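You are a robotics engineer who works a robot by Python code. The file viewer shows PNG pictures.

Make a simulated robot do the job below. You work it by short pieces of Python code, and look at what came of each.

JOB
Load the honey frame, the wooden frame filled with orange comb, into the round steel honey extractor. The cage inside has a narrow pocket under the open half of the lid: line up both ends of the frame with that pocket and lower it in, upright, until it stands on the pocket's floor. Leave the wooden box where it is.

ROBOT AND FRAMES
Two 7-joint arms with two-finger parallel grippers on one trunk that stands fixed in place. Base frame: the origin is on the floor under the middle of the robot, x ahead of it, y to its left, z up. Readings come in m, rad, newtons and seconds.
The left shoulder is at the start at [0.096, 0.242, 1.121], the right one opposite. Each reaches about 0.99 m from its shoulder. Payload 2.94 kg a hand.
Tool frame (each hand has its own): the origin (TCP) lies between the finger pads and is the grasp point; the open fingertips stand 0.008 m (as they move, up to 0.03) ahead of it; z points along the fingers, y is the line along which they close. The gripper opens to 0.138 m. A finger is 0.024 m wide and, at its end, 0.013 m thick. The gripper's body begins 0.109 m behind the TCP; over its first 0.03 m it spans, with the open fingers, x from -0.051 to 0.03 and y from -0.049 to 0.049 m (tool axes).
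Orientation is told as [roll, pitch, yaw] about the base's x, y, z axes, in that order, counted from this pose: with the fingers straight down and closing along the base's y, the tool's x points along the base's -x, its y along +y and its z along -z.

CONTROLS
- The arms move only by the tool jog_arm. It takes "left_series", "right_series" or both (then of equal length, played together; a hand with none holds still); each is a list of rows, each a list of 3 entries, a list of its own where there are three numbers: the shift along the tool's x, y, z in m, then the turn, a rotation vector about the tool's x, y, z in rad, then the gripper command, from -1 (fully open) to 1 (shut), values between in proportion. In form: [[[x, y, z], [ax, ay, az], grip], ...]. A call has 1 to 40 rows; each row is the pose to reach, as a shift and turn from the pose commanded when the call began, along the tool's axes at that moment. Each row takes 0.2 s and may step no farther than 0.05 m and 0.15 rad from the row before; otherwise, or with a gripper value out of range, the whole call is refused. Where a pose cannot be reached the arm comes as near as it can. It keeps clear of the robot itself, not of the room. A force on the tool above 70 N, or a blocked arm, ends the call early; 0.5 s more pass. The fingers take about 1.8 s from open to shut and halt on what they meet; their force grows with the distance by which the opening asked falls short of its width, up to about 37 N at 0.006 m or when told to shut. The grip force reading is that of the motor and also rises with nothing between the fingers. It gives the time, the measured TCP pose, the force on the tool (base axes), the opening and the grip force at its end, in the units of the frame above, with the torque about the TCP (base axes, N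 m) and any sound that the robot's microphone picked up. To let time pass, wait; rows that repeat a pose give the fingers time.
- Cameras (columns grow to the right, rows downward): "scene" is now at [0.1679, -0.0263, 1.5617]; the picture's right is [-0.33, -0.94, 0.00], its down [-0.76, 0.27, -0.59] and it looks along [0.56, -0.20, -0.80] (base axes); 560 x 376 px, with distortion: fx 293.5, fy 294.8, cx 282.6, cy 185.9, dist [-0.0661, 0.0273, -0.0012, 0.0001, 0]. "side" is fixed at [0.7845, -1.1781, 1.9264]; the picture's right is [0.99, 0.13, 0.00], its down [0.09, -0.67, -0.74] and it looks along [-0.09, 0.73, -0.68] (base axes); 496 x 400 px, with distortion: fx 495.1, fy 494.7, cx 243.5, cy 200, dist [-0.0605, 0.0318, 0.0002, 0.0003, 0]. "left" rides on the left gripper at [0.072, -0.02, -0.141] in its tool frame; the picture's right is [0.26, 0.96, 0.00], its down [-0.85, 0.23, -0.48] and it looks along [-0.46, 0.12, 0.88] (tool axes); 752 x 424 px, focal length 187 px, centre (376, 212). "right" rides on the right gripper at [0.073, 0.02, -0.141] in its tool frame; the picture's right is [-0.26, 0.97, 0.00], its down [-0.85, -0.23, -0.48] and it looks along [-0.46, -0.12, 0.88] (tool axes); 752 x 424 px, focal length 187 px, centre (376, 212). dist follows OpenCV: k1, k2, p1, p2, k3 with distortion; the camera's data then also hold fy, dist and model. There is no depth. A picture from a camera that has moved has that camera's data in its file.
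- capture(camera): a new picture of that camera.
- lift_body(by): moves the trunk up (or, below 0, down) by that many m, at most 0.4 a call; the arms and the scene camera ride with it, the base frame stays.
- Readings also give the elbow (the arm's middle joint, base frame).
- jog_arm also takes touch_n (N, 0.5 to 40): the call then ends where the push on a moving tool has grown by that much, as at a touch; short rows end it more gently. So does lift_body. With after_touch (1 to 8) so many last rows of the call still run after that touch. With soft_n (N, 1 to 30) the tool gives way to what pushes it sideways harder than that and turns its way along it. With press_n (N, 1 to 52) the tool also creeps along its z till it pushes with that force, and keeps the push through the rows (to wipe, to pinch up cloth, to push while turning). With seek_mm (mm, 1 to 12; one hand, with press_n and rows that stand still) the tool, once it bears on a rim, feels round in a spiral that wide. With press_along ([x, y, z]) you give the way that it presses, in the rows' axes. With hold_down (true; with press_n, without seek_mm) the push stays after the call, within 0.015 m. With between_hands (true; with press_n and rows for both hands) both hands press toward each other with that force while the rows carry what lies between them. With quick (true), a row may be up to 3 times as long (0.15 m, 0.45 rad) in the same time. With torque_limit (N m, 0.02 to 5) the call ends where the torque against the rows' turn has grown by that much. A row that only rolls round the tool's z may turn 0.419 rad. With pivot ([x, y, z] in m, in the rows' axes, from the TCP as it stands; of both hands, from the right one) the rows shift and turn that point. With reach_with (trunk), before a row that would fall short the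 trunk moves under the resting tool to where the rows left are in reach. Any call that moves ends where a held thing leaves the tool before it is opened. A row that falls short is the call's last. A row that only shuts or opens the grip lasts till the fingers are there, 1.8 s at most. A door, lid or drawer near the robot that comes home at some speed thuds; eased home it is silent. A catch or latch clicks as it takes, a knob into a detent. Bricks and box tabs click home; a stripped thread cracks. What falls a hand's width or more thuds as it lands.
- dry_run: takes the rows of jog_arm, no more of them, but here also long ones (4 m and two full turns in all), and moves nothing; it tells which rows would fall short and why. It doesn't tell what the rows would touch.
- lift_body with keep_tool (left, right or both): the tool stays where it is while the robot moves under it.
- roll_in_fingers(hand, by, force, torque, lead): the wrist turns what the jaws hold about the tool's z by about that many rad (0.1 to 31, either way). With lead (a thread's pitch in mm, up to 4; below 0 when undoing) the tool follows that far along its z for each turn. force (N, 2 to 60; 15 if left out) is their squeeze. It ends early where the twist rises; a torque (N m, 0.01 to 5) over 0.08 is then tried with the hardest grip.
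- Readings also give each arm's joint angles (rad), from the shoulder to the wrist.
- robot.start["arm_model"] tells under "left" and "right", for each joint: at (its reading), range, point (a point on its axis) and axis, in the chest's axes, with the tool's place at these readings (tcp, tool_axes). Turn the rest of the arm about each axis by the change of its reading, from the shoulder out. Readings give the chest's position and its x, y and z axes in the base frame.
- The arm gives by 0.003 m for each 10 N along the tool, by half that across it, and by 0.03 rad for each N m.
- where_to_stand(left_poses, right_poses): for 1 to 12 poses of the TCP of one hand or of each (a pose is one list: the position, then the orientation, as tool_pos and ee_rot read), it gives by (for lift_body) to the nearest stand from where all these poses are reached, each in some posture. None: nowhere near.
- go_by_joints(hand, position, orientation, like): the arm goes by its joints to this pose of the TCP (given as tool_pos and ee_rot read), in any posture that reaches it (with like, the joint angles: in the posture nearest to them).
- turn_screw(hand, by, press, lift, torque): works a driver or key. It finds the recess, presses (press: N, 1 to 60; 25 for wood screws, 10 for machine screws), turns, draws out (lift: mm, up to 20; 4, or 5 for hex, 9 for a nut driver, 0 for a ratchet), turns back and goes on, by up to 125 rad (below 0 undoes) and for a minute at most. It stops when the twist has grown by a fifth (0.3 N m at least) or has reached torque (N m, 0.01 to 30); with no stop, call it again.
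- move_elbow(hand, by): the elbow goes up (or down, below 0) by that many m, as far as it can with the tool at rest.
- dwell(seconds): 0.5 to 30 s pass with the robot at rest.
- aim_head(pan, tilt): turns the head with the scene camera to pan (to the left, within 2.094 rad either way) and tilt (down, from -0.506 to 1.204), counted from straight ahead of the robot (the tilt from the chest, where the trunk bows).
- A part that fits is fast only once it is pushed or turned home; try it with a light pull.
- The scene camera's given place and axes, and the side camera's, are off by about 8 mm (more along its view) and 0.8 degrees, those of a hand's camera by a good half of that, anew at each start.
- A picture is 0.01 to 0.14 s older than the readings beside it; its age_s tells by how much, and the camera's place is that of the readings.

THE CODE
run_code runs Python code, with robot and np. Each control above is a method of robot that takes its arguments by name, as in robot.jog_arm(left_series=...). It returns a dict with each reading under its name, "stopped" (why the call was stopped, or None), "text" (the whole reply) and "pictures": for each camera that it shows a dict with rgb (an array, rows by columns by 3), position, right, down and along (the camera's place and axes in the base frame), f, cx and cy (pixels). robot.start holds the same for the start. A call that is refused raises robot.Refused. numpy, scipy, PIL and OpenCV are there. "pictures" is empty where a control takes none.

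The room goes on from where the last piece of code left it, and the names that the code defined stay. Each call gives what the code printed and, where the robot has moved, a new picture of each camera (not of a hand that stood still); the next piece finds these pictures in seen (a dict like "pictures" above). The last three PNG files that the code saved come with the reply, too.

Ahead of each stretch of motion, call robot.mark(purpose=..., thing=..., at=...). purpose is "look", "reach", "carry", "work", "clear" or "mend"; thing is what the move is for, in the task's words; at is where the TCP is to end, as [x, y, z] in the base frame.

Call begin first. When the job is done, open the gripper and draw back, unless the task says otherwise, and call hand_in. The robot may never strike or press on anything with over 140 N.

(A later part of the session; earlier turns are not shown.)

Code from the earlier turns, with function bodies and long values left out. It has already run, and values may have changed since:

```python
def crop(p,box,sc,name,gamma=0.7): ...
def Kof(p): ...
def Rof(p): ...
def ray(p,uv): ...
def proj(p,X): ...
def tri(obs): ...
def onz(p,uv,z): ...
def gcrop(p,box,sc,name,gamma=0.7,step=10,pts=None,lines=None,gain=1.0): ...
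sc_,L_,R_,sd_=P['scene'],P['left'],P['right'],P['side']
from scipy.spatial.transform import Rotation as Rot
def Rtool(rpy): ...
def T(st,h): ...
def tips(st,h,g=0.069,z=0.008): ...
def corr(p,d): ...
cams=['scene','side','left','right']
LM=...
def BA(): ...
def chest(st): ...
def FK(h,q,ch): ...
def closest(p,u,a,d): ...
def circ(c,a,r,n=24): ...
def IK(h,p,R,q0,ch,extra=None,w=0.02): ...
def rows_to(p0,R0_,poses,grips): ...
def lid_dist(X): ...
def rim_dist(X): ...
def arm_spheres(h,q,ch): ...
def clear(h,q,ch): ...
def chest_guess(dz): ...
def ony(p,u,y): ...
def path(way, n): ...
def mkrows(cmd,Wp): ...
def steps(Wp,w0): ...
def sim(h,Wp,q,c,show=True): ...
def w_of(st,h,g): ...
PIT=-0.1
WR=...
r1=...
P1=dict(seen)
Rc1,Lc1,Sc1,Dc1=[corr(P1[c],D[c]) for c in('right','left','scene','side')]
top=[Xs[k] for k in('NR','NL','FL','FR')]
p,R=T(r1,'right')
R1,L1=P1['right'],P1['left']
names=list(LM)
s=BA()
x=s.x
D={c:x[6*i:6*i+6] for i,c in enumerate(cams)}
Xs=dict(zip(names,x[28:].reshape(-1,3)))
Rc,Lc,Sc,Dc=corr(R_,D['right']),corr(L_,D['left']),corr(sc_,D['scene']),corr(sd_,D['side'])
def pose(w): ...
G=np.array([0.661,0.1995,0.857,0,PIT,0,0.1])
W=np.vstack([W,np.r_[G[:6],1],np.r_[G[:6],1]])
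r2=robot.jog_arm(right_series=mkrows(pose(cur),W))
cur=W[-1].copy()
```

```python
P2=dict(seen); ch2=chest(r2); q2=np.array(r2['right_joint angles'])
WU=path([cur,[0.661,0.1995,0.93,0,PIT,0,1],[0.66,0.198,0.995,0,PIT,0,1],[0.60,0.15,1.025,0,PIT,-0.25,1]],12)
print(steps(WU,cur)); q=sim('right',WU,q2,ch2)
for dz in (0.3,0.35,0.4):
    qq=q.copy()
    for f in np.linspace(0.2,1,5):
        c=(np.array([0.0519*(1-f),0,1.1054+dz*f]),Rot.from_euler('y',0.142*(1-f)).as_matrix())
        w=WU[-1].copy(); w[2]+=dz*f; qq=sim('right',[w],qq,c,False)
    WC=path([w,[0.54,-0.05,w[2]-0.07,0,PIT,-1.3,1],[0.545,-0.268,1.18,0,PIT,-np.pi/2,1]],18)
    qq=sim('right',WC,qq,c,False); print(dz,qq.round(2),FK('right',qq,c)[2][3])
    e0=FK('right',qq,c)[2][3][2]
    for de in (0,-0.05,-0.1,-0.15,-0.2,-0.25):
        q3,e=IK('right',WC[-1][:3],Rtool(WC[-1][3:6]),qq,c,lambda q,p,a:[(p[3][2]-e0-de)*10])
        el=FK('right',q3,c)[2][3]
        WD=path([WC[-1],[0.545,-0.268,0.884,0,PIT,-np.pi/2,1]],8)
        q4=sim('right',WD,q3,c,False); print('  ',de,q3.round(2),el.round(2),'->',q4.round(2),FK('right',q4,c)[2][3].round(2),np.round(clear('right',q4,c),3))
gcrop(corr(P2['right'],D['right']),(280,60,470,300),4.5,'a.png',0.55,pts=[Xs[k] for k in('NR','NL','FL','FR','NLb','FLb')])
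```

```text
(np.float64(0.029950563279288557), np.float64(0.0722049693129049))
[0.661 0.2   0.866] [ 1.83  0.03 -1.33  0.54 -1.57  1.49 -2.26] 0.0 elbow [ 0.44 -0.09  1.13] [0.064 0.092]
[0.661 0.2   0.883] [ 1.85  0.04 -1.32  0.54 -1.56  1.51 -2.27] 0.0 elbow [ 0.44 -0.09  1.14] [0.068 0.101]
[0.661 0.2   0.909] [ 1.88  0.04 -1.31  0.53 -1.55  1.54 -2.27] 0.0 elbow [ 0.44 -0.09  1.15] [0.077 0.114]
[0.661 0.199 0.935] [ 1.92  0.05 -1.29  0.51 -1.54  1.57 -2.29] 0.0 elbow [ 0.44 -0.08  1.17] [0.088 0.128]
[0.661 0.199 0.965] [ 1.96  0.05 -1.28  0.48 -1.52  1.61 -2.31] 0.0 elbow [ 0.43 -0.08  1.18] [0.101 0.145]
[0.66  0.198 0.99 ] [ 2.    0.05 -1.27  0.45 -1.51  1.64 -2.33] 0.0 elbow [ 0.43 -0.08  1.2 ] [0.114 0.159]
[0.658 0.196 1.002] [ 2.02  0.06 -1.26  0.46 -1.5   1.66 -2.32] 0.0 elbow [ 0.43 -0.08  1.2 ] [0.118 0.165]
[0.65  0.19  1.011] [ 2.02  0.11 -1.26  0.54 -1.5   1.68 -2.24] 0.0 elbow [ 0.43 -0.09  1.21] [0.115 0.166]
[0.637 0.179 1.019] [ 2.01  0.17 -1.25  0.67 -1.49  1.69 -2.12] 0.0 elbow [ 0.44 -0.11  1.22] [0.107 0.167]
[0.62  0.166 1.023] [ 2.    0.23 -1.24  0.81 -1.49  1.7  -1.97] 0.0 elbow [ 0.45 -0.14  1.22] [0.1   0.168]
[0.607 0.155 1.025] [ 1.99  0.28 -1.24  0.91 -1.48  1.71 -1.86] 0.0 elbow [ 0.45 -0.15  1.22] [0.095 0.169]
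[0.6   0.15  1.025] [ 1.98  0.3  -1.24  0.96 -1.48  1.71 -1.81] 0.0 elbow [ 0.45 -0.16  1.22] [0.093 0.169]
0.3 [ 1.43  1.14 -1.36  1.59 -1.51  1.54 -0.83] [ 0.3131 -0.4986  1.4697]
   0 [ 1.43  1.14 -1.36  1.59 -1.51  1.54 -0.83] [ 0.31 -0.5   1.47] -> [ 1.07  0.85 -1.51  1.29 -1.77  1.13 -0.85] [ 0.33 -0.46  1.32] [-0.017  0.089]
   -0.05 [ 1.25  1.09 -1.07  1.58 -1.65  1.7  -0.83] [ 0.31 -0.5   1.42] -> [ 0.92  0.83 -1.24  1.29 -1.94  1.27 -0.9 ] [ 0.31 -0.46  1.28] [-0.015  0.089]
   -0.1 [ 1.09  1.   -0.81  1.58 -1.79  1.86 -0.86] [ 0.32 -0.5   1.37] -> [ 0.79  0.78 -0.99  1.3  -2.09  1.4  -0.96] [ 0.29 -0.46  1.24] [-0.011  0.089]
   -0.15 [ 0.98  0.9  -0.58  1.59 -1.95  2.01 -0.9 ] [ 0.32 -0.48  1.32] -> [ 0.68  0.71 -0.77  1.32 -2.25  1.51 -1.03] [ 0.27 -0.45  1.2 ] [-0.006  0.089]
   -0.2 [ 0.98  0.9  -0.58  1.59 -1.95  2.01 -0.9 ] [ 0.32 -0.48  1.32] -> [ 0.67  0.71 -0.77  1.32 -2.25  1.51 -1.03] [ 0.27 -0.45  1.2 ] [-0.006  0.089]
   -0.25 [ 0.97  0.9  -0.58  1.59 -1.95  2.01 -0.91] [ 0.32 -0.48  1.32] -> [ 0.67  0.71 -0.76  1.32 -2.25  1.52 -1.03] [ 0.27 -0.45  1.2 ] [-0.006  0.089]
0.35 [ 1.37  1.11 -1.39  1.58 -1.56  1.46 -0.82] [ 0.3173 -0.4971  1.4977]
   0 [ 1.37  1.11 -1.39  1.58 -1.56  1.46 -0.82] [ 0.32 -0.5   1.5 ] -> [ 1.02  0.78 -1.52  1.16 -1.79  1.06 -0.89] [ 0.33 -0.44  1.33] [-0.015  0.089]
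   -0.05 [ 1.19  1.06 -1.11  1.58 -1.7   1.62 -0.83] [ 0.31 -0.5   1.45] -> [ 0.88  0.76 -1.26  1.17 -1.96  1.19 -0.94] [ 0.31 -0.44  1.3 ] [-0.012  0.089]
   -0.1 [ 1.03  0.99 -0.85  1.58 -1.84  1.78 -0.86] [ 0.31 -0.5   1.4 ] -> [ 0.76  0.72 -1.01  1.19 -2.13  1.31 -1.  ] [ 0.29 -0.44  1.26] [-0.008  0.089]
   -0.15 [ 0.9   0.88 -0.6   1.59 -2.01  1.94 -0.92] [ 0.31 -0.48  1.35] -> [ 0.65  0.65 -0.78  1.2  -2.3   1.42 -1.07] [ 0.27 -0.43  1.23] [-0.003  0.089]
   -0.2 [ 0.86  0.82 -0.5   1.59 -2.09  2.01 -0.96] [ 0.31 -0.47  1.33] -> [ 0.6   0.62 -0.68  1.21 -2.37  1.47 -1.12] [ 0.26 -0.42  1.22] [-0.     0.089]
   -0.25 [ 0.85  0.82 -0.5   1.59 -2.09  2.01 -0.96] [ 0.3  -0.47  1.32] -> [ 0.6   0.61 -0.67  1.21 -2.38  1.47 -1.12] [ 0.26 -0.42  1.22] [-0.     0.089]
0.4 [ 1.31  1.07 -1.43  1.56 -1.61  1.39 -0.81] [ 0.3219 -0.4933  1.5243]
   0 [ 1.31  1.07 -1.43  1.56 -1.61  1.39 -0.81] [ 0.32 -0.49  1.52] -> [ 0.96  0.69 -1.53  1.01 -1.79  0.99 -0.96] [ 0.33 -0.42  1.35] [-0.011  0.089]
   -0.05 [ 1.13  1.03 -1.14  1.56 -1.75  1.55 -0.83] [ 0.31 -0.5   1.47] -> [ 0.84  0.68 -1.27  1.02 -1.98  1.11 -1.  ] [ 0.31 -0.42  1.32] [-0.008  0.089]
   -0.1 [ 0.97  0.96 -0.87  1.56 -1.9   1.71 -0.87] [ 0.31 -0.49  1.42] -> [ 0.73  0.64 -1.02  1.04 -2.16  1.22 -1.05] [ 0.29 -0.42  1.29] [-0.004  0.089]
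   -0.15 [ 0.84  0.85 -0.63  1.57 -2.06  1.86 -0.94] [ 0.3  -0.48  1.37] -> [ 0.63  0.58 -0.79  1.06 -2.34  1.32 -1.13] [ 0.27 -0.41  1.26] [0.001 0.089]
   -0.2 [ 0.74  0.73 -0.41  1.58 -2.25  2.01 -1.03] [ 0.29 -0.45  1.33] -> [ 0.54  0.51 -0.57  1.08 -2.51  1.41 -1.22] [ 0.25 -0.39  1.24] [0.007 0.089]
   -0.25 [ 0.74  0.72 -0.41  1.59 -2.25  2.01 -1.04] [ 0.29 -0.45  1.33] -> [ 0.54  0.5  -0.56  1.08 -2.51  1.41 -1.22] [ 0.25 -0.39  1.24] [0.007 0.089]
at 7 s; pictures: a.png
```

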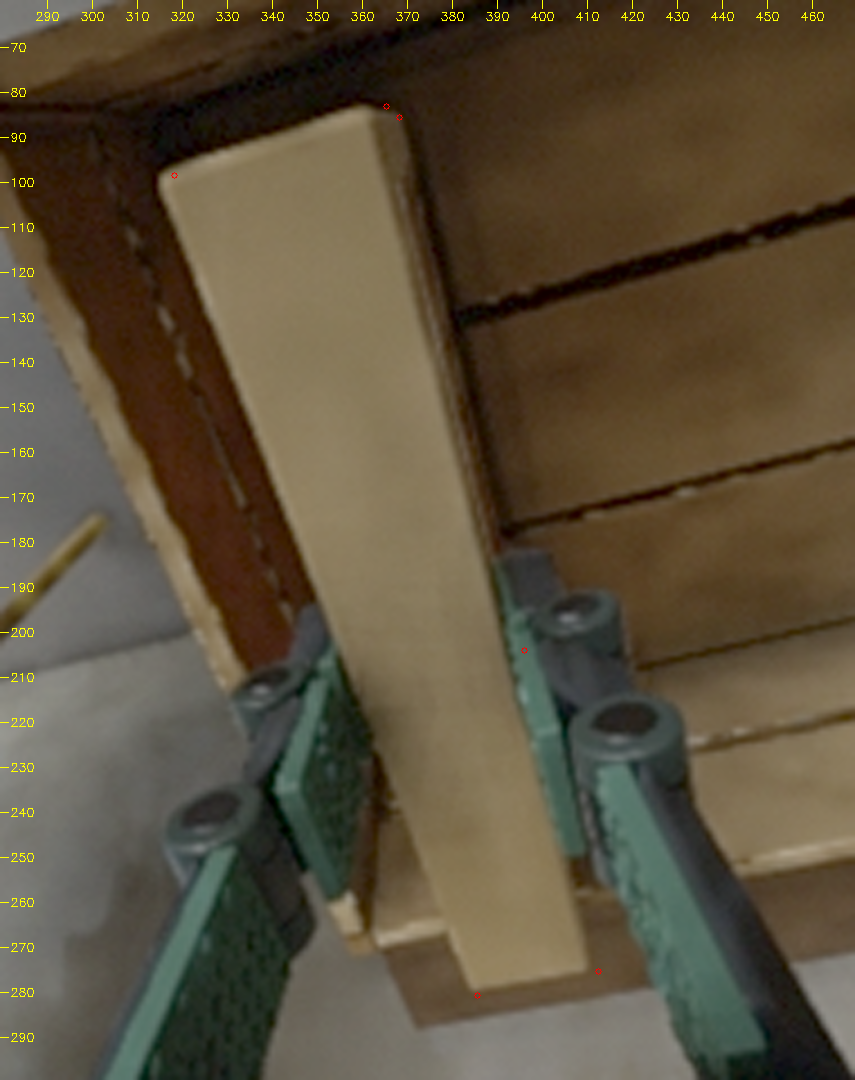

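```python
robot.mark(purpose='carry',thing='honey frame',at=[0.60,0.15,1.025])
r3=robot.jog_arm(right_series=mkrows(pose(cur),WU)); cur=WU[-1].copy()
print(r3['text'])
q=np.array(r3['right_joint angles'])
for dz in (0.35,0.4):
    qq=q.copy()
    for f in np.linspace(0.2,1,5):
        c=(np.array([0.0519*(1-f),0,1.1054+dz*f]),Rot.from_euler('y',0.142*(1-f)).as_matrix())
        w=WU[-1].copy(); w[2]+=dz*f; qq=sim('right',[w],qq,c,False)
    WC=path([w,[0.54,-0.05,w[2]-0.07,0,PIT,-1.3,1],[0.545,-0.268,1.18,0,PIT,-np.pi/2,1],[0.545,-0.268,1.0,0,PIT,-np.pi/2,1]],22)
    qq=sim('right',WC,qq,c,False); print(dz,qq.round(2),FK('right',qq,c)[2][3],clear('right',qq,c))
    e0=FK('right',qq,c)[2][3][2]
    for de in (-0.1,-0.15,-0.2,-0.25):
        q3,e=IK('right',WC[-1][:3],Rtool(WC[-1][3:6]),qq,c,lambda q,p,a:[(p[3][2]-e0-de)*10])
        el=FK('right',q3,c)[2][3]
        WD=path([WC[-1],[0.545,-0.268,0.884,0,PIT,-np.pi/2,1]],6)
        q4=sim('right',WD,q3,c,False); print('  ',de,q3.round(2),el.round(2),'->',q4.round(2),FK('right',q4,c)[2][3].round(2),np.round(clear('right',q4,c),3))
```

```text
t: 10.3
left_tool_pos: [0.7021, 0.4248, 1.0492]
left_ee_rot: [-0.001, 0.002, 0.497]
left_wrist_force: [0.7, -0.1, 0.6]
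left_wrist_torque: [-0.01, 0.03, -0.01]
left_finger_gap: 0.1378
left_finger_force: 0.0
left_joint angles: [1.744, 1.175, -1.276, 0.845, -1.464, 1.819, -2.578]
left_elbow: [0.369, 0.4791, 1.2185]
right_tool_pos: [0.5999, 0.1495, 1.0254]
right_ee_rot: [-0.005, -0.097, -0.248]
right_wrist_force: [0.1, 0.5, -3.4]
right_wrist_torque: [0.01, 0.01, 0.02]
right_finger_gap: 0.0311
right_finger_force: 36.6
right_joint angles: [1.988, 0.3, -1.243, 0.949, -1.466, 1.716, -1.815]
right_elbow: [0.4485, -0.1627, 1.2258]
right joints allow a turn about the tool's z of: [4.887, -1.047]
trunk travel left (down, up): [-0.275, 0.459]
chest position: [0.0521, 0.0014, 1.1054]
chest axes: [[0.9899, -0.0001, -0.1418], [0.0, 1.0, -0.0009], [0.1418, 0.0009, 0.9899]]
head pan, tilt: [-0.335, 0.935]
0.35 [ 1.16  0.94 -1.5   1.41 -1.72  1.21 -0.82] [ 0.3325 -0.4722  1.4061] (np.float64(0.031059289339159392), np.float64(0.18074412014050026))
   -0.1 [ 0.81  0.84 -0.9   1.43 -2.07  1.54 -0.93] [ 0.29 -0.47  1.31] -> [ 0.73  0.71 -0.96  1.19 -2.17  1.34 -1.01] [ 0.28 -0.44  1.26] [-0.007  0.089]
   -0.15 [ 0.67  0.73 -0.63  1.44 -2.26  1.69 -1.03] [ 0.27 -0.46  1.26] -> [ 0.61  0.62 -0.69  1.21 -2.37  1.46 -1.11] [ 0.26 -0.43  1.22] [-0.     0.089]
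   -0.2 [ 0.56  0.58 -0.36  1.47 -2.51  1.84 -1.18] [ 0.25 -0.42  1.21] -> [ 0.5   0.49 -0.41  1.24 -2.6   1.58 -1.25] [ 0.23 -0.4   1.18] [0.009 0.089]
   -0.25 [ 0.47  0.34 -0.05  1.53 -2.86  1.98 -1.43] [ 0.23 -0.35  1.16] -> [ 0.42  0.33 -0.14  1.29 -2.86  1.68 -1.42] [ 0.21 -0.35  1.14] [0.022 0.089]
0.4 [ 1.1   0.88 -1.52  1.32 -1.76  1.14 -0.84] [ 0.3347 -0.4592  1.4271] (np.float64(0.031059303218695357), np.float64(0.1807438448079891))
   -0.1 [ 0.75  0.78 -0.88  1.34 -2.15  1.48 -0.98] [ 0.28 -0.46  1.33] -> [ 0.69  0.62 -0.93  1.05 -2.23  1.26 -1.08] [ 0.28 -0.42  1.28] [-0.003  0.089]
   -0.15 [ 0.61  0.66 -0.59  1.36 -2.37  1.63 -1.09] [ 0.26 -0.44  1.28] -> [ 0.57  0.53 -0.63  1.07 -2.46  1.38 -1.19] [ 0.25 -0.4   1.24] [0.005 0.089]
   -0.2 [ 0.49  0.48 -0.29  1.4  -2.65  1.78 -1.27] [ 0.23 -0.4   1.23] -> [ 0.47  0.39 -0.32  1.11 -2.73  1.49 -1.34] [ 0.22 -0.37  1.21] [0.016 0.089]
   -0.25 [ 0.44  0.33 -0.09  1.44 -2.86  1.85 -1.42] [ 0.22 -0.35  1.2 ] -> [ 0.43  0.31 -0.17  1.14 -2.86  1.53 -1.42] [ 0.21 -0.34  1.19] [0.022 0.089]
at 10 s; pictures: scene, right, side
```

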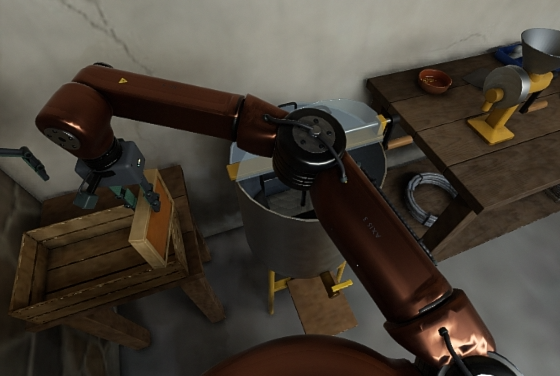

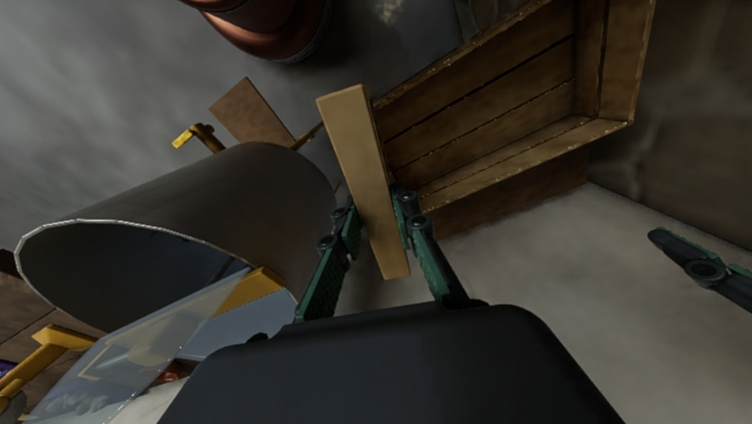

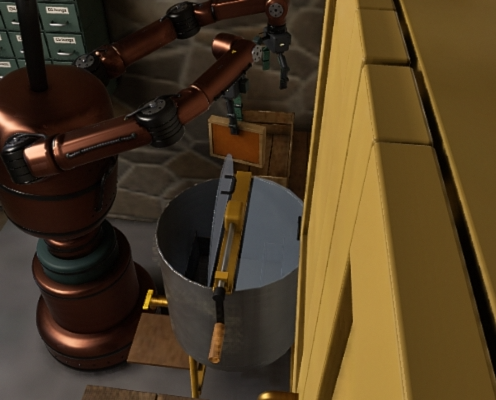

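```python
P3=dict(seen)
robot.mark(purpose='look',thing='space above the arms',at=[0.60,0.15,1.025])
r4=robot.aim_head(pan=0.45,tilt=0.15)
print(r4['text'][-300:])
```

```text
angles: [1.988, 0.304, -1.243, 0.96, -1.471, 1.71, -1.812]
right_elbow: [0.45, -0.1676, 1.2256]
trunk travel left (down, up): [-0.275, 0.459]
chest position: [0.0521, 0.0013, 1.1054]
chest axes: [[0.9899, -0.0001, -0.1418], [0.0, 1.0, -0.0007], [0.1418, 0.0007, 0.9899]]
head pan, tilt: [0.45, 0.152]
at 12 s; pictures: scene, side
```

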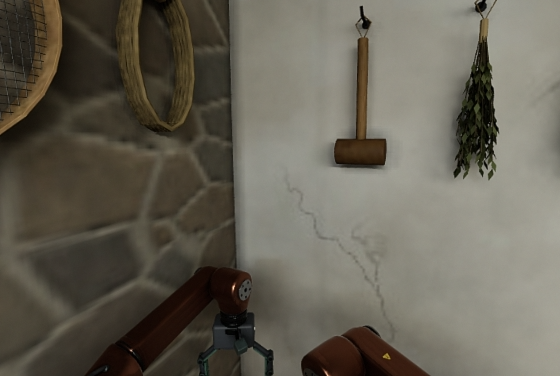

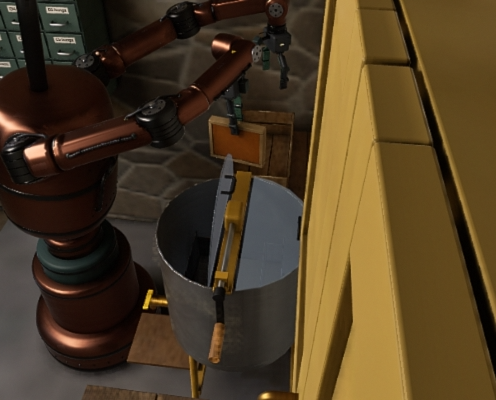

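```python
P4=dict(seen); S4=corr(P4['scene'],D['scene'])
for y in (0.56,0.6,0.64):
    print(y,'sieve',[ony(S4,u,y) for u in[(62,40),(40,100),(3,133)]],'rope',[ony(S4,u,y) for u in[(118,40),(193,60),(162,132)]])
print('corner',[ony(S4,u,0.64) for u in[(228,10),(236,260)]])
qL2=np.array(r3['left_joint angles'])
for keep in (0,1):
  qq=qL2.copy()
  for f in np.linspace(0.1,1,10):
    dz=0.37*f; g=min(1,f*2)
    c=(np.array([0.0519*(1-g),0,1.1054+dz]),Rot.from_euler('y',0.142*(1-g)).as_matrix())
    qq,e=IK('left',np.array([0.702,0.425,1.049+dz*(1-keep)]),Rtool([0,0,0.497]),qq,c)
    X,r=arm_spheres('left',qq,c); i=np.argmax(X[:,1]+r); print(keep,round(dz,2),round(e,2),qq.round(2),X[i].round(3),round(X[i,1]+r[i],3),FK('left',qq,c)[2][3].round(2))
gcrop(S4,(0,0,280,376),3,'a.png',0.7,step=20)
```

```text
0.56 sieve [array([0.464, 0.56 , 1.792]), array([0.424, 0.56 , 1.697]), array([0.375, 0.56 , 1.648])] rope [array([0.561, 0.56 , 1.819]), array([0.76 , 0.56 , 1.828]), array([0.652, 0.56 , 1.654])]
0.6 sieve [array([0.486, 0.6  , 1.804]), array([0.443, 0.6  , 1.702]), array([0.39 , 0.6  , 1.649])] rope [array([0.59 , 0.6  , 1.833]), array([0.805, 0.6  , 1.843]), array([0.689, 0.6  , 1.656])]
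0.64 sieve [array([0.507, 0.64 , 1.816]), array([0.462, 0.64 , 1.707]), array([0.405, 0.64 , 1.65 ])] rope [array([0.62 , 0.64 , 1.847]), array([0.85 , 0.64 , 1.858]), array([0.726, 0.64 , 1.657])]
corner [array([1.025, 0.64 , 2.053]), array([1.03 , 0.64 , 1.202])]
0 0.04 0.0 [ 1.73  1.13 -1.29  0.77 -1.47  1.82 -2.61] [0.476 0.497 1.286] 0.547 [0.37 0.47 1.26]
0 0.07 0.0 [ 1.71  1.08 -1.3   0.69 -1.48  1.81 -2.65] [0.702 0.505 1.38 ] 0.541 [0.37 0.46 1.29]
0 0.11 0.0 [ 1.7   1.03 -1.32  0.61 -1.48  1.81 -2.69] [0.698 0.505 1.417] 0.541 [0.37 0.44 1.33]
0 0.15 0.0 [ 1.68  0.97 -1.33  0.51 -1.49  1.81 -2.74] [0.694 0.505 1.454] 0.541 [0.37 0.43 1.37]
0 0.18 0.0 [ 1.67  0.9  -1.35  0.39 -1.5   1.81 -2.8 ] [0.69  0.504 1.491] 0.54 [0.37 0.41 1.41]
0 0.22 0.0 [ 1.67  0.9  -1.35  0.39 -1.5   1.81 -2.8 ] [0.69  0.504 1.528] 0.54 [0.37 0.41 1.44]
0 0.26 0.0 [ 1.67  0.9  -1.35  0.39 -1.5   1.81 -2.8 ] [0.69  0.504 1.565] 0.54 [0.37 0.41 1.48]
0 0.3 0.0 [ 1.67  0.9  -1.35  0.39 -1.5   1.81 -2.8 ] [0.69  0.504 1.602] 0.54 [0.37 0.41 1.52]
0 0.33 0.0 [ 1.67  0.9  -1.35  0.39 -1.5   1.81 -2.8 ] [0.69  0.504 1.639] 0.54 [0.37 0.41 1.55]
0 0.37 0.0 [ 1.67  0.9  -1.35  0.39 -1.5   1.81 -2.8 ] [0.69  0.504 1.676] 0.54 [0.37 0.41 1.59]
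1 0.04 0.0 [ 1.67  1.14 -1.29  0.83 -1.46  1.76 -2.58] [0.366 0.479 1.239] 0.554 [0.37 0.48 1.24]
1 0.07 0.0 [ 1.59  1.11 -1.3   0.81 -1.46  1.69 -2.59] [0.472 0.502 1.277] 0.552 [0.36 0.48 1.26]
1 0.11 0.0 [ 1.52  1.06 -1.31  0.77 -1.46  1.64 -2.61] [0.47  0.498 1.291] 0.548 [0.36 0.47 1.28]
1 0.15 0.0 [ 1.45  1.01 -1.32  0.72 -1.46  1.58 -2.64] [0.467 0.492 1.304] 0.542 [0.36 0.46 1.3 ]
1 0.18 0.0 [ 1.38  0.94 -1.33  0.64 -1.46  1.53 -2.67] [0.7   0.505 1.306] 0.541 [0.36 0.45 1.32]
1 0.22 0.0 [ 1.33  0.92 -1.34  0.63 -1.46  1.48 -2.68] [0.699 0.505 1.306] 0.541 [0.36 0.45 1.33]
1 0.26 0.0 [ 1.29  0.89 -1.34  0.6  -1.46  1.43 -2.69] [0.698 0.505 1.306] 0.541 [0.36 0.44 1.35]
1 0.3 0.0 [ 1.24  0.85 -1.34  0.55 -1.46  1.38 -2.71] [0.696 0.505 1.306] 0.541 [0.36 0.44 1.37]
1 0.33 0.0 [ 1.2   0.79 -1.34  0.48 -1.46  1.33 -2.75] [0.693 0.505 1.306] 0.541 [0.36 0.42 1.38]
1 0.37 0.0 [ 1.17  0.72 -1.34  0.37 -1.45  1.29 -2.81] [0.689 0.504 1.306] 0.54 [0.37 0.4  1.4 ]
at 12 s; pictures: a.png
```

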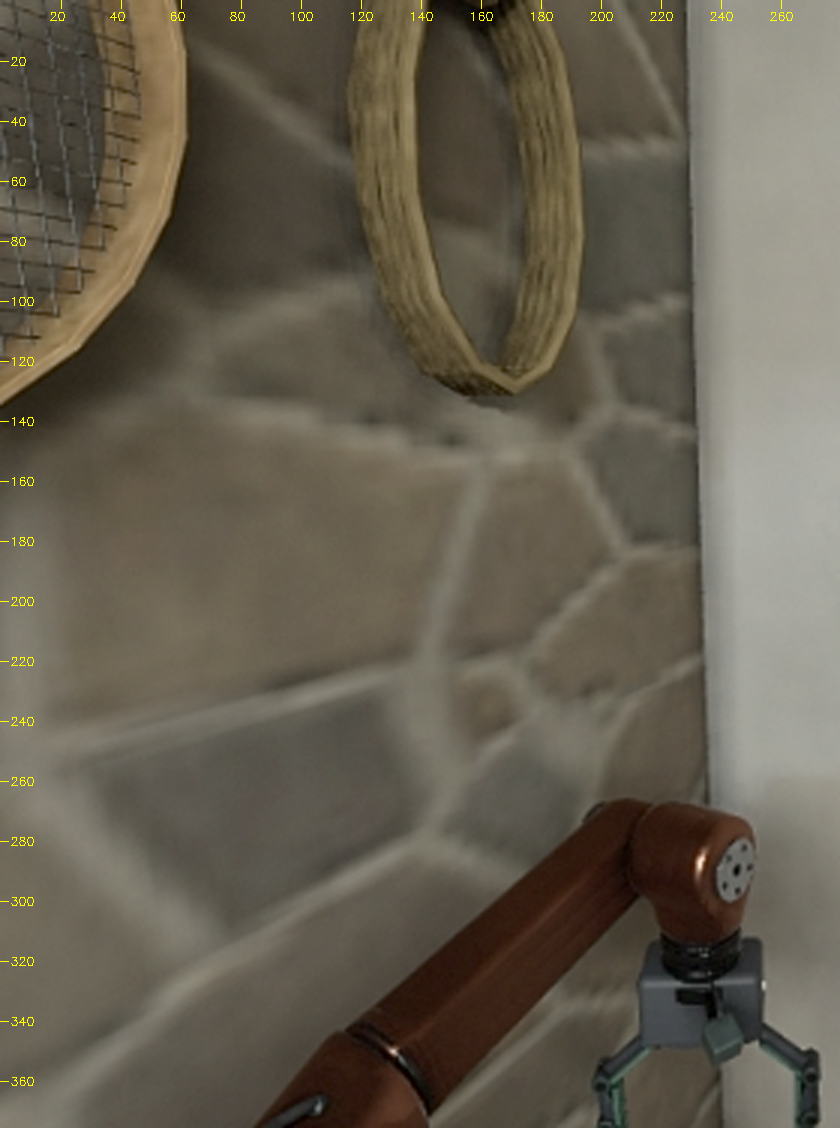

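```python
robot.mark(purpose='look',thing='honey extractor',at=[0.60,0.15,1.025])
r5=robot.aim_head(pan=-0.4,tilt=1.05)
robot.mark(purpose='carry',thing='honey frame',at=[0.60,0.15,1.375])
r6=robot.lift_body(by=0.35)
print(r6['text'])
```

```text
t: 17.9
left_tool_pos: [0.7014, 0.4255, 1.3979]
left_ee_rot: [-0.001, 0.002, 0.497]
left_wrist_force: [0.0, 0.5, 0.0]
left_wrist_torque: [-0.03, -0.03, 0.01]
left_finger_gap: 0.1378
left_finger_force: 0.1
left_joint angles: [1.676, 0.915, -1.328, 0.417, -1.51, 1.819, -2.786]
left_elbow: [0.362, 0.4103, 1.5689]
right_tool_pos: [0.6009, 0.1488, 1.3741]
right_ee_rot: [0.0, -0.102, -0.248]
right_wrist_force: [0.2, -0.2, -4.0]
right_wrist_torque: [0.01, 0.02, 0.02]
right_finger_gap: 0.0311
right_finger_force: 37.2
right_joint angles: [1.901, 0.187, -1.323, 0.681, -1.412, 1.677, -2.009]
right_elbow: [0.3905, -0.1306, 1.5753]
trunk travel left (down, up): [-0.625, 0.109]
chest position: [0.0027, -0.0008, 1.4513]
chest axes: [[1.0, 0.0, -0.0038], [0.0, 1.0, -0.0006], [0.0038, 0.0006, 1.0]]
head pan, tilt: [-0.401, 1.051]
at 18 s; pictures: scene, right, left, side
```

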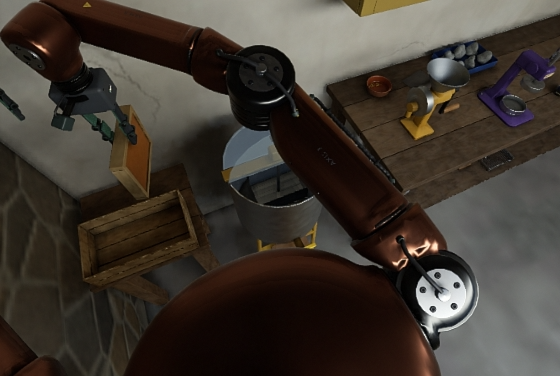

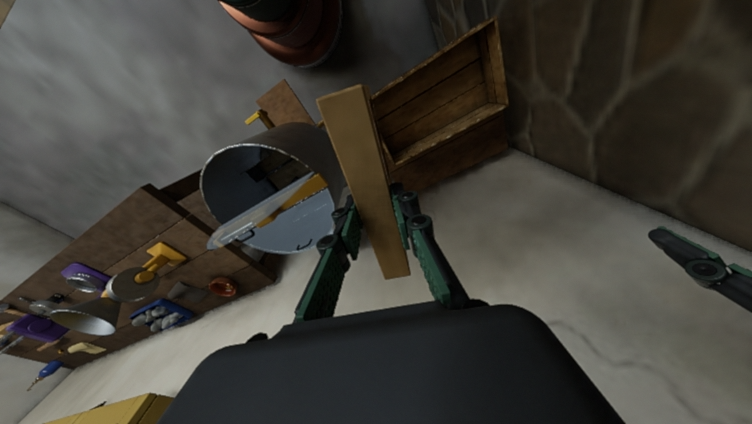

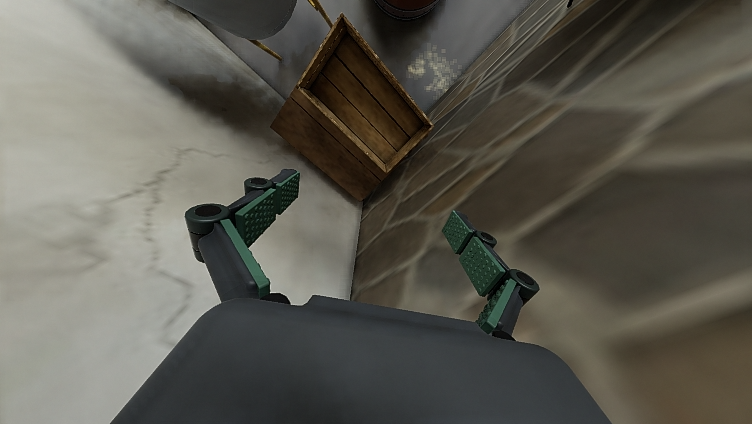

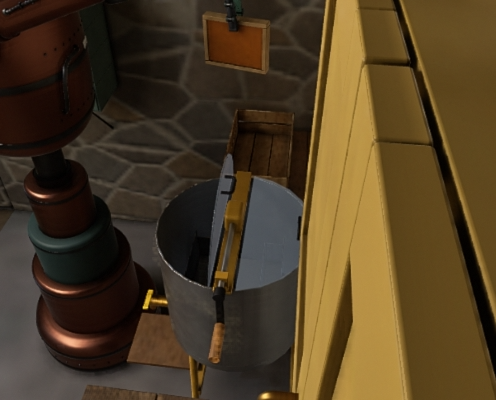

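```python
P6=dict(seen); ch6=chest(r6); q6=np.array(r6['right_joint angles'])
pg,Rg=np.array([0.661,0.1992,0.857]),Rtool([0,PIT,0])
Fw=np.array([[xx,yy,zz] for zz in(0.8545,0.70) for xx,yy in[(0.568,0.1835),(0.756,0.1835),(0.756,0.215),(0.568,0.215)]])
Ft=(Fw-pg)@Rg
def frame_at(p,R): return Ft@R.T+p
def edges(F): return [F[[0,1,2,3,0]],F[[4,5,6,7,4]]]+[F[[i,i+4]] for i in range(4)]
F=frame_at(*T(r6,'right'))
gcrop(corr(P6['side'],D['side']),(185,0,290,90),9,'a.png',pts=F)
gcrop(corr(P6['scene'],D['scene']),(90,90,180,210),8,'b.png',pts=F)
cur=np.r_[cur[:2],cur[2]+0.35,cur[3:]]; cur[:3]=(cur[:3]+np.array(r6['right_tool_pos']))/2; print(cur)
YAW=-np.pi/2
A=np.array([0.5455,-0.269,1.005,0,PIT,YAW,1])
WC=path([cur,[0.555,0.0,1.345,0,PIT,-0.95,1],[0.542,-0.16,1.27,0,PIT,-1.5,1],[0.543,-0.258,1.185,0,PIT,YAW,1],[0.5445,-0.269,1.11,0,PIT,YAW,1],A],25)
print(steps(WC,cur))
def fsurf(F):
    return np.vstack([np.linspace(e[i],e[i+1],12) for e in edges(F) for i in range(len(e)-1)])
qq=q6
for w in WC:
    qq=sim('right',[w],qq,ch6,False); X=fsurf(frame_at(*pose(w)))
    print(w[:3].round(3),round(w[5],2),'frame lid/rim',round(lid_dist(X).min(),3),round(rim_dist(X).min(),3),'arm',np.round(clear('right',qq,ch6),3),qq.round(2))
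print(robot.dry_run(right_series=mkrows(pose(cur),WC))['text'])
```

```text
[ 0.6004  0.1494  1.3746  0.     -0.1    -0.25    1.    ]
(np.float64(0.038765929776336513), np.float64(0.10347148392499378))
[0.598 0.143 1.374] -0.29 frame lid/rim 0.237 0.289 arm [0.385 0.528] [ 1.9   0.21 -1.32  0.72 -1.41  1.68 -1.95]
[0.592 0.129 1.373] -0.36 frame lid/rim 0.219 0.277 arm [0.381 0.529] [ 1.88  0.25 -1.33  0.8  -1.41  1.68 -1.85]
[0.584 0.109 1.37 ] -0.46 frame lid/rim 0.192 0.26 arm [0.377 0.529] [ 1.87  0.32 -1.33  0.9  -1.41  1.68 -1.71]
[0.577 0.089 1.367] -0.56 frame lid/rim 0.165 0.246 arm [0.374 0.529] [ 1.85  0.38 -1.33  1.   -1.4   1.68 -1.58]
[0.57  0.068 1.362] -0.66 frame lid/rim 0.139 0.233 arm [0.372 0.528] [ 1.83  0.44 -1.33  1.08 -1.4   1.68 -1.46]
[0.564 0.047 1.357] -0.75 frame lid/rim 0.115 0.223 arm [0.37  0.527] [ 1.82  0.49 -1.34  1.16 -1.4   1.68 -1.35]
[0.559 0.026 1.352] -0.85 frame lid/rim 0.093 0.215 arm [0.369 0.52 ] [ 1.8   0.54 -1.34  1.22 -1.39  1.68 -1.25]
[0.556 0.004 1.346] -0.93 frame lid/rim 0.073 0.209 arm [0.369 0.511] [ 1.78  0.59 -1.35  1.28 -1.39  1.67 -1.16]
[ 0.553 -0.018  1.34 ] -1.02 frame lid/rim 0.056 0.203 arm [0.355 0.502] [ 1.76  0.65 -1.36  1.33 -1.39  1.67 -1.07]
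[ 0.55  -0.04   1.332] -1.12 frame lid/rim 0.038 0.195 arm [0.34  0.492] [ 1.74  0.7  -1.37  1.38 -1.39  1.66 -0.98]
[ 0.548 -0.062  1.323] -1.21 frame lid/rim 0.024 0.186 arm [0.323 0.481] [ 1.72  0.74 -1.37  1.42 -1.39  1.65 -0.9 ]
[ 0.545 -0.084  1.312] -1.3 frame lid/rim 0.03 0.175 arm [0.305 0.469] [ 1.7   0.79 -1.38  1.46 -1.4   1.64 -0.83]
[ 0.544 -0.107  1.301] -1.38 frame lid/rim 0.039 0.164 arm [0.287 0.457] [ 1.67  0.84 -1.39  1.5  -1.4   1.62 -0.77]
[ 0.543 -0.13   1.288] -1.45 frame lid/rim 0.046 0.151 arm [0.268 0.444] [ 1.64  0.89 -1.4   1.53 -1.41  1.61 -0.73]
[ 0.542 -0.154  1.274] -1.49 frame lid/rim 0.051 0.137 arm [0.248 0.431] [ 1.61  0.94 -1.41  1.56 -1.43  1.59 -0.71]
[ 0.542 -0.18   1.258] -1.52 frame lid/rim 0.053 0.121 arm [0.227 0.417] [ 1.58  0.99 -1.42  1.58 -1.44  1.56 -0.72]
[ 0.542 -0.211  1.238] -1.55 frame lid/rim 0.056 0.101 arm [0.202 0.4  ] [ 1.54  1.05 -1.44  1.6  -1.47  1.53 -0.74]
[ 0.543 -0.24   1.214] -1.56 frame lid/rim 0.057 0.084 arm [0.176 0.38 ] [ 1.49  1.09 -1.45  1.61 -1.49  1.49 -0.77]
[ 0.543 -0.257  1.187] -1.57 frame lid/rim 0.057 0.068 arm [0.149 0.355] [ 1.45  1.11 -1.47  1.6  -1.52  1.44 -0.79]
[ 0.544 -0.265  1.154] -1.57 frame lid/rim 0.057 0.054 arm [0.118 0.324] [ 1.4   1.1  -1.49  1.59 -1.55  1.39 -0.8 ]
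[ 0.544 -0.269  1.115] -1.57 frame lid/rim 0.056 0.054 arm [0.085 0.287] [ 1.35  1.07 -1.51  1.56 -1.59  1.33 -0.8 ]
[ 0.545 -0.269  1.079] -1.57 frame lid/rim 0.055 0.054 arm [0.057 0.253] [ 1.3   1.04 -1.53  1.53 -1.62  1.28 -0.8 ]
[ 0.545 -0.269  1.042] -1.57 frame lid/rim 0.055 0.054 arm [0.036 0.219] [ 1.26  1.   -1.54  1.49 -1.65  1.23 -0.8 ]
[ 0.545 -0.269  1.017] -1.57 frame lid/rim 0.055 0.055 arm [0.031 0.197] [ 1.23  0.97 -1.56  1.45 -1.67  1.2  -0.81]
[ 0.546 -0.269  1.005] -1.57 frame lid/rim 0.055 0.055 arm [0.031 0.185] [ 1.21  0.96 -1.56  1.43 -1.68  1.18 -0.81]
every row is in reach
at 18 s; pictures: scene, side, a.png, b.png
```

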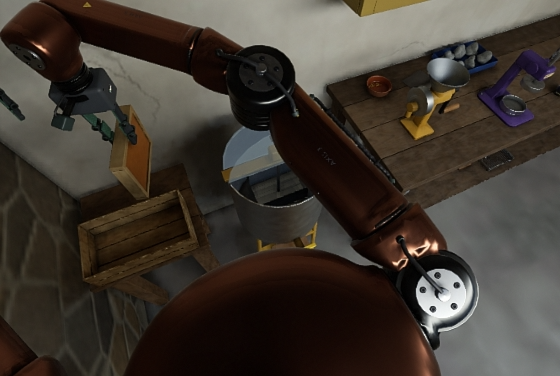

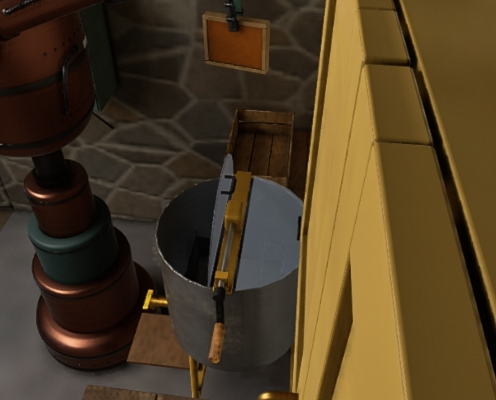

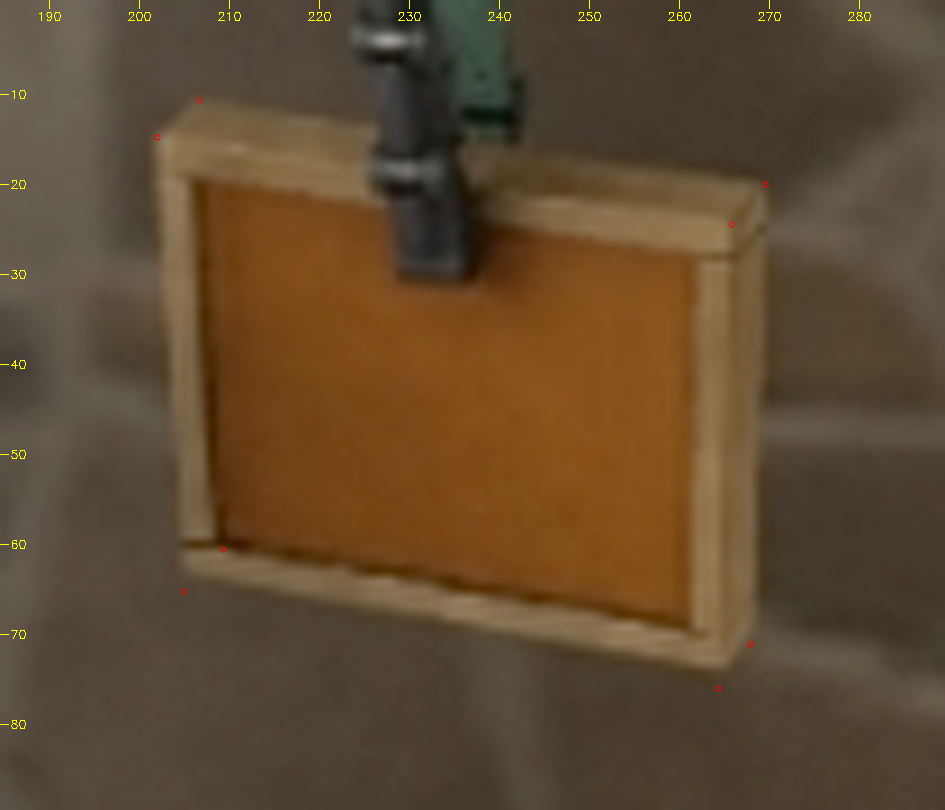

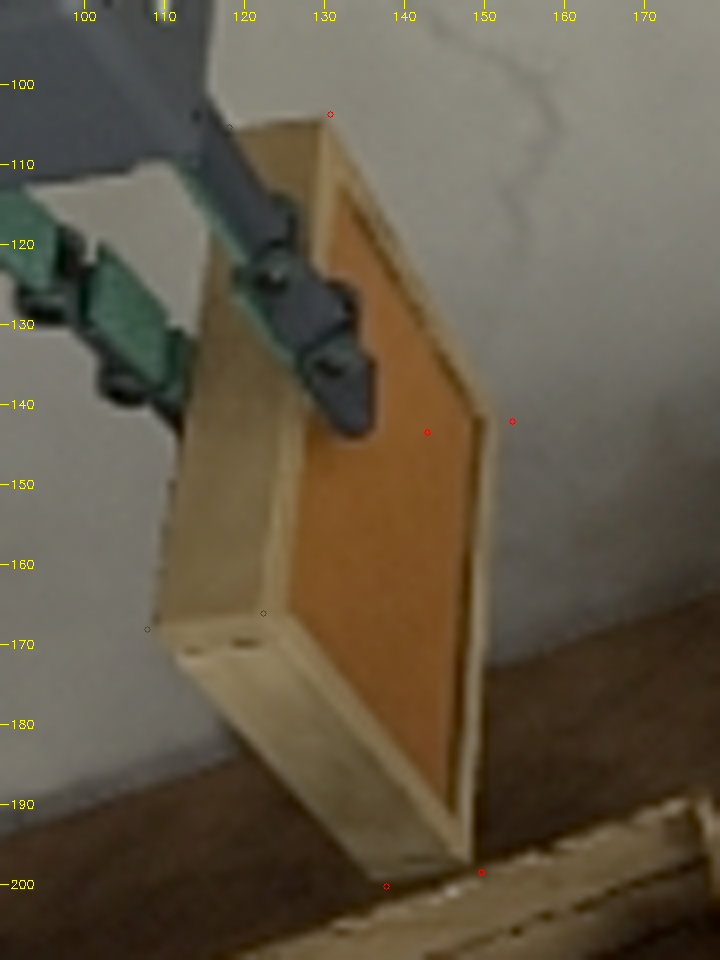

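```python
Ft=(np.array([[xx,yy,zz] for zz in(0.8545,0.7065) for xx,yy in[(0.5685,0.1835),(0.7555,0.1835),(0.7555,0.215),(0.5685,0.215)]])-pg)@Rg
A=np.array([0.5455,-0.269,1.003,0,PIT,YAW,1])
WC=path([cur,[0.55,0.01,1.35,0,PIT,-1.12,1],[0.54,-0.15,1.28,0,PIT,-1.55,1],[0.543,-0.258,1.185,0,PIT,YAW,1],[0.5445,-0.269,1.11,0,PIT,YAW,1],A],26)
print(steps(WC,cur),min(lid_dist(fsurf(frame_at(*pose(w)))).min() for w in WC),min(rim_dist(fsurf(frame_at(*pose(w)))).min() for w in WC))
robot.mark(purpose='carry',thing='honey frame',at=[float(v) for v in A[:3]])
r7=robot.jog_arm(right_series=mkrows(pose(cur),WC)); cur=WC[-1].copy()
print(r7['text'])
```

```text
(np.float64(0.03869869188396736), np.float64(0.12652393751203939)) 0.043375058825930284 0.054108072628348075
t: 23.5
left_tool_pos: [0.7014, 0.4253, 1.4002]
left_ee_rot: [-0.001, 0.0, 0.497]
left_wrist_force: [-0.2, -0.3, 0.4]
left_wrist_torque: [0.02, -0.02, -0.01]
left_finger_gap: 0.1378
left_finger_force: 0.0
left_joint angles: [1.684, 0.906, -1.33, 0.396, -1.513, 1.826, -2.798]
left_elbow: [0.3661, 0.4084, 1.5671]
right_tool_pos: [0.5454, -0.2702, 1.0019]
right_ee_rot: [0.0, -0.1, -1.567]
right_wrist_force: [0.2, 0.5, -4.0]
right_wrist_torque: [0.02, 0.0, -0.02]
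right_finger_gap: 0.0311
right_finger_force: 36.5
right_joint angles: [1.206, 0.96, -1.55, 1.433, -1.684, 1.189, -0.819]
right_elbow: [0.3333, -0.4704, 1.4125]
right joints allow a turn about the tool's z of: [3.84, -2.094]
trunk travel left (down, up): [-0.625, 0.109]
chest position: [0.0026, -0.0005, 1.449]
chest axes: [[1.0, 0.0, -0.0037], [0.0, 1.0, 0.0001], [0.0037, -0.0001, 1.0]]
head pan, tilt: [-0.401, 1.051]
at 23 s; pictures: scene, right, side
```

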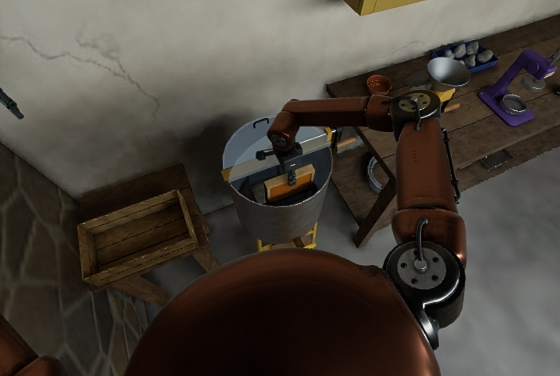

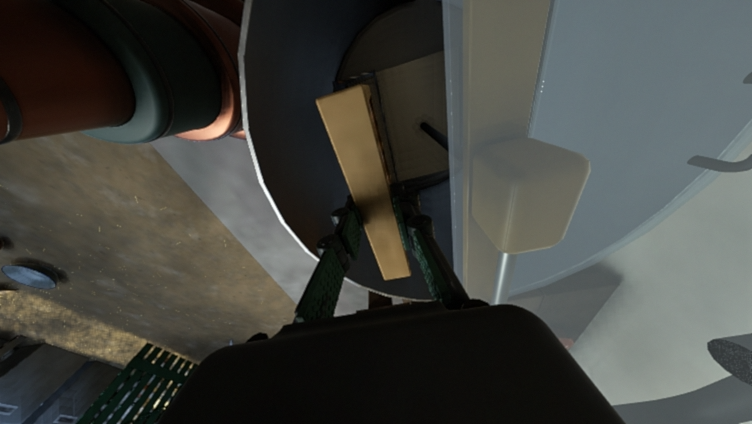

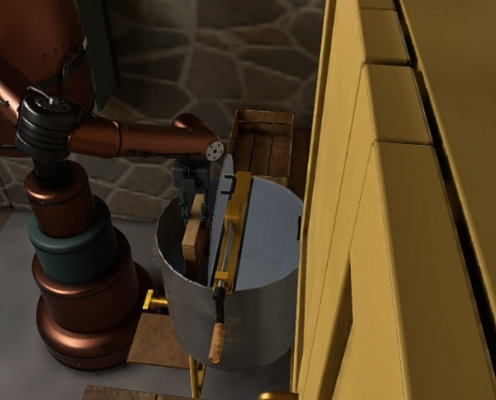

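```python
P7=dict(seen); ch7=chest(r7); q7=np.array(r7['right_joint angles'])
R7,S7,D7=[corr(P7[c],D[c]) for c in('right','scene','side')]
F=frame_at(*T(r7,'right')); print(F)
pk=np.array([[xx,yy,zz] for zz in(0.812,0.726) for xx,yy in[(0.520,-0.163),(0.520,-0.375),(0.5725,-0.375),(0.5725,-0.163)]])
gcrop(R7,(310,50,460,220),7,'a.png',0.55,gain=3,pts=np.vstack([pk,F[4:],[Xs['shaftbot']]]))
gcrop(D7,(165,170,245,295),9,'b.png',0.55,gain=1.7,pts=np.vstack([pk,F]))
gcrop(S7,(240,130,340,220),11,'c.png',0.55,gain=1.7,pts=np.vstack([pk,F]))
```

```text
[[ 0.5293 -0.1778  0.9994]
 [ 0.5301 -0.3648  0.9994]
 [ 0.5616 -0.3646  0.9994]
 [ 0.5608 -0.1776  0.9994]
 [ 0.5293 -0.1778  0.8514]
 [ 0.5301 -0.3648  0.8514]
 [ 0.5616 -0.3646  0.8514]
 [ 0.5608 -0.1776  0.8514]]
at 23 s; pictures: a.png, b.png, c.png
```

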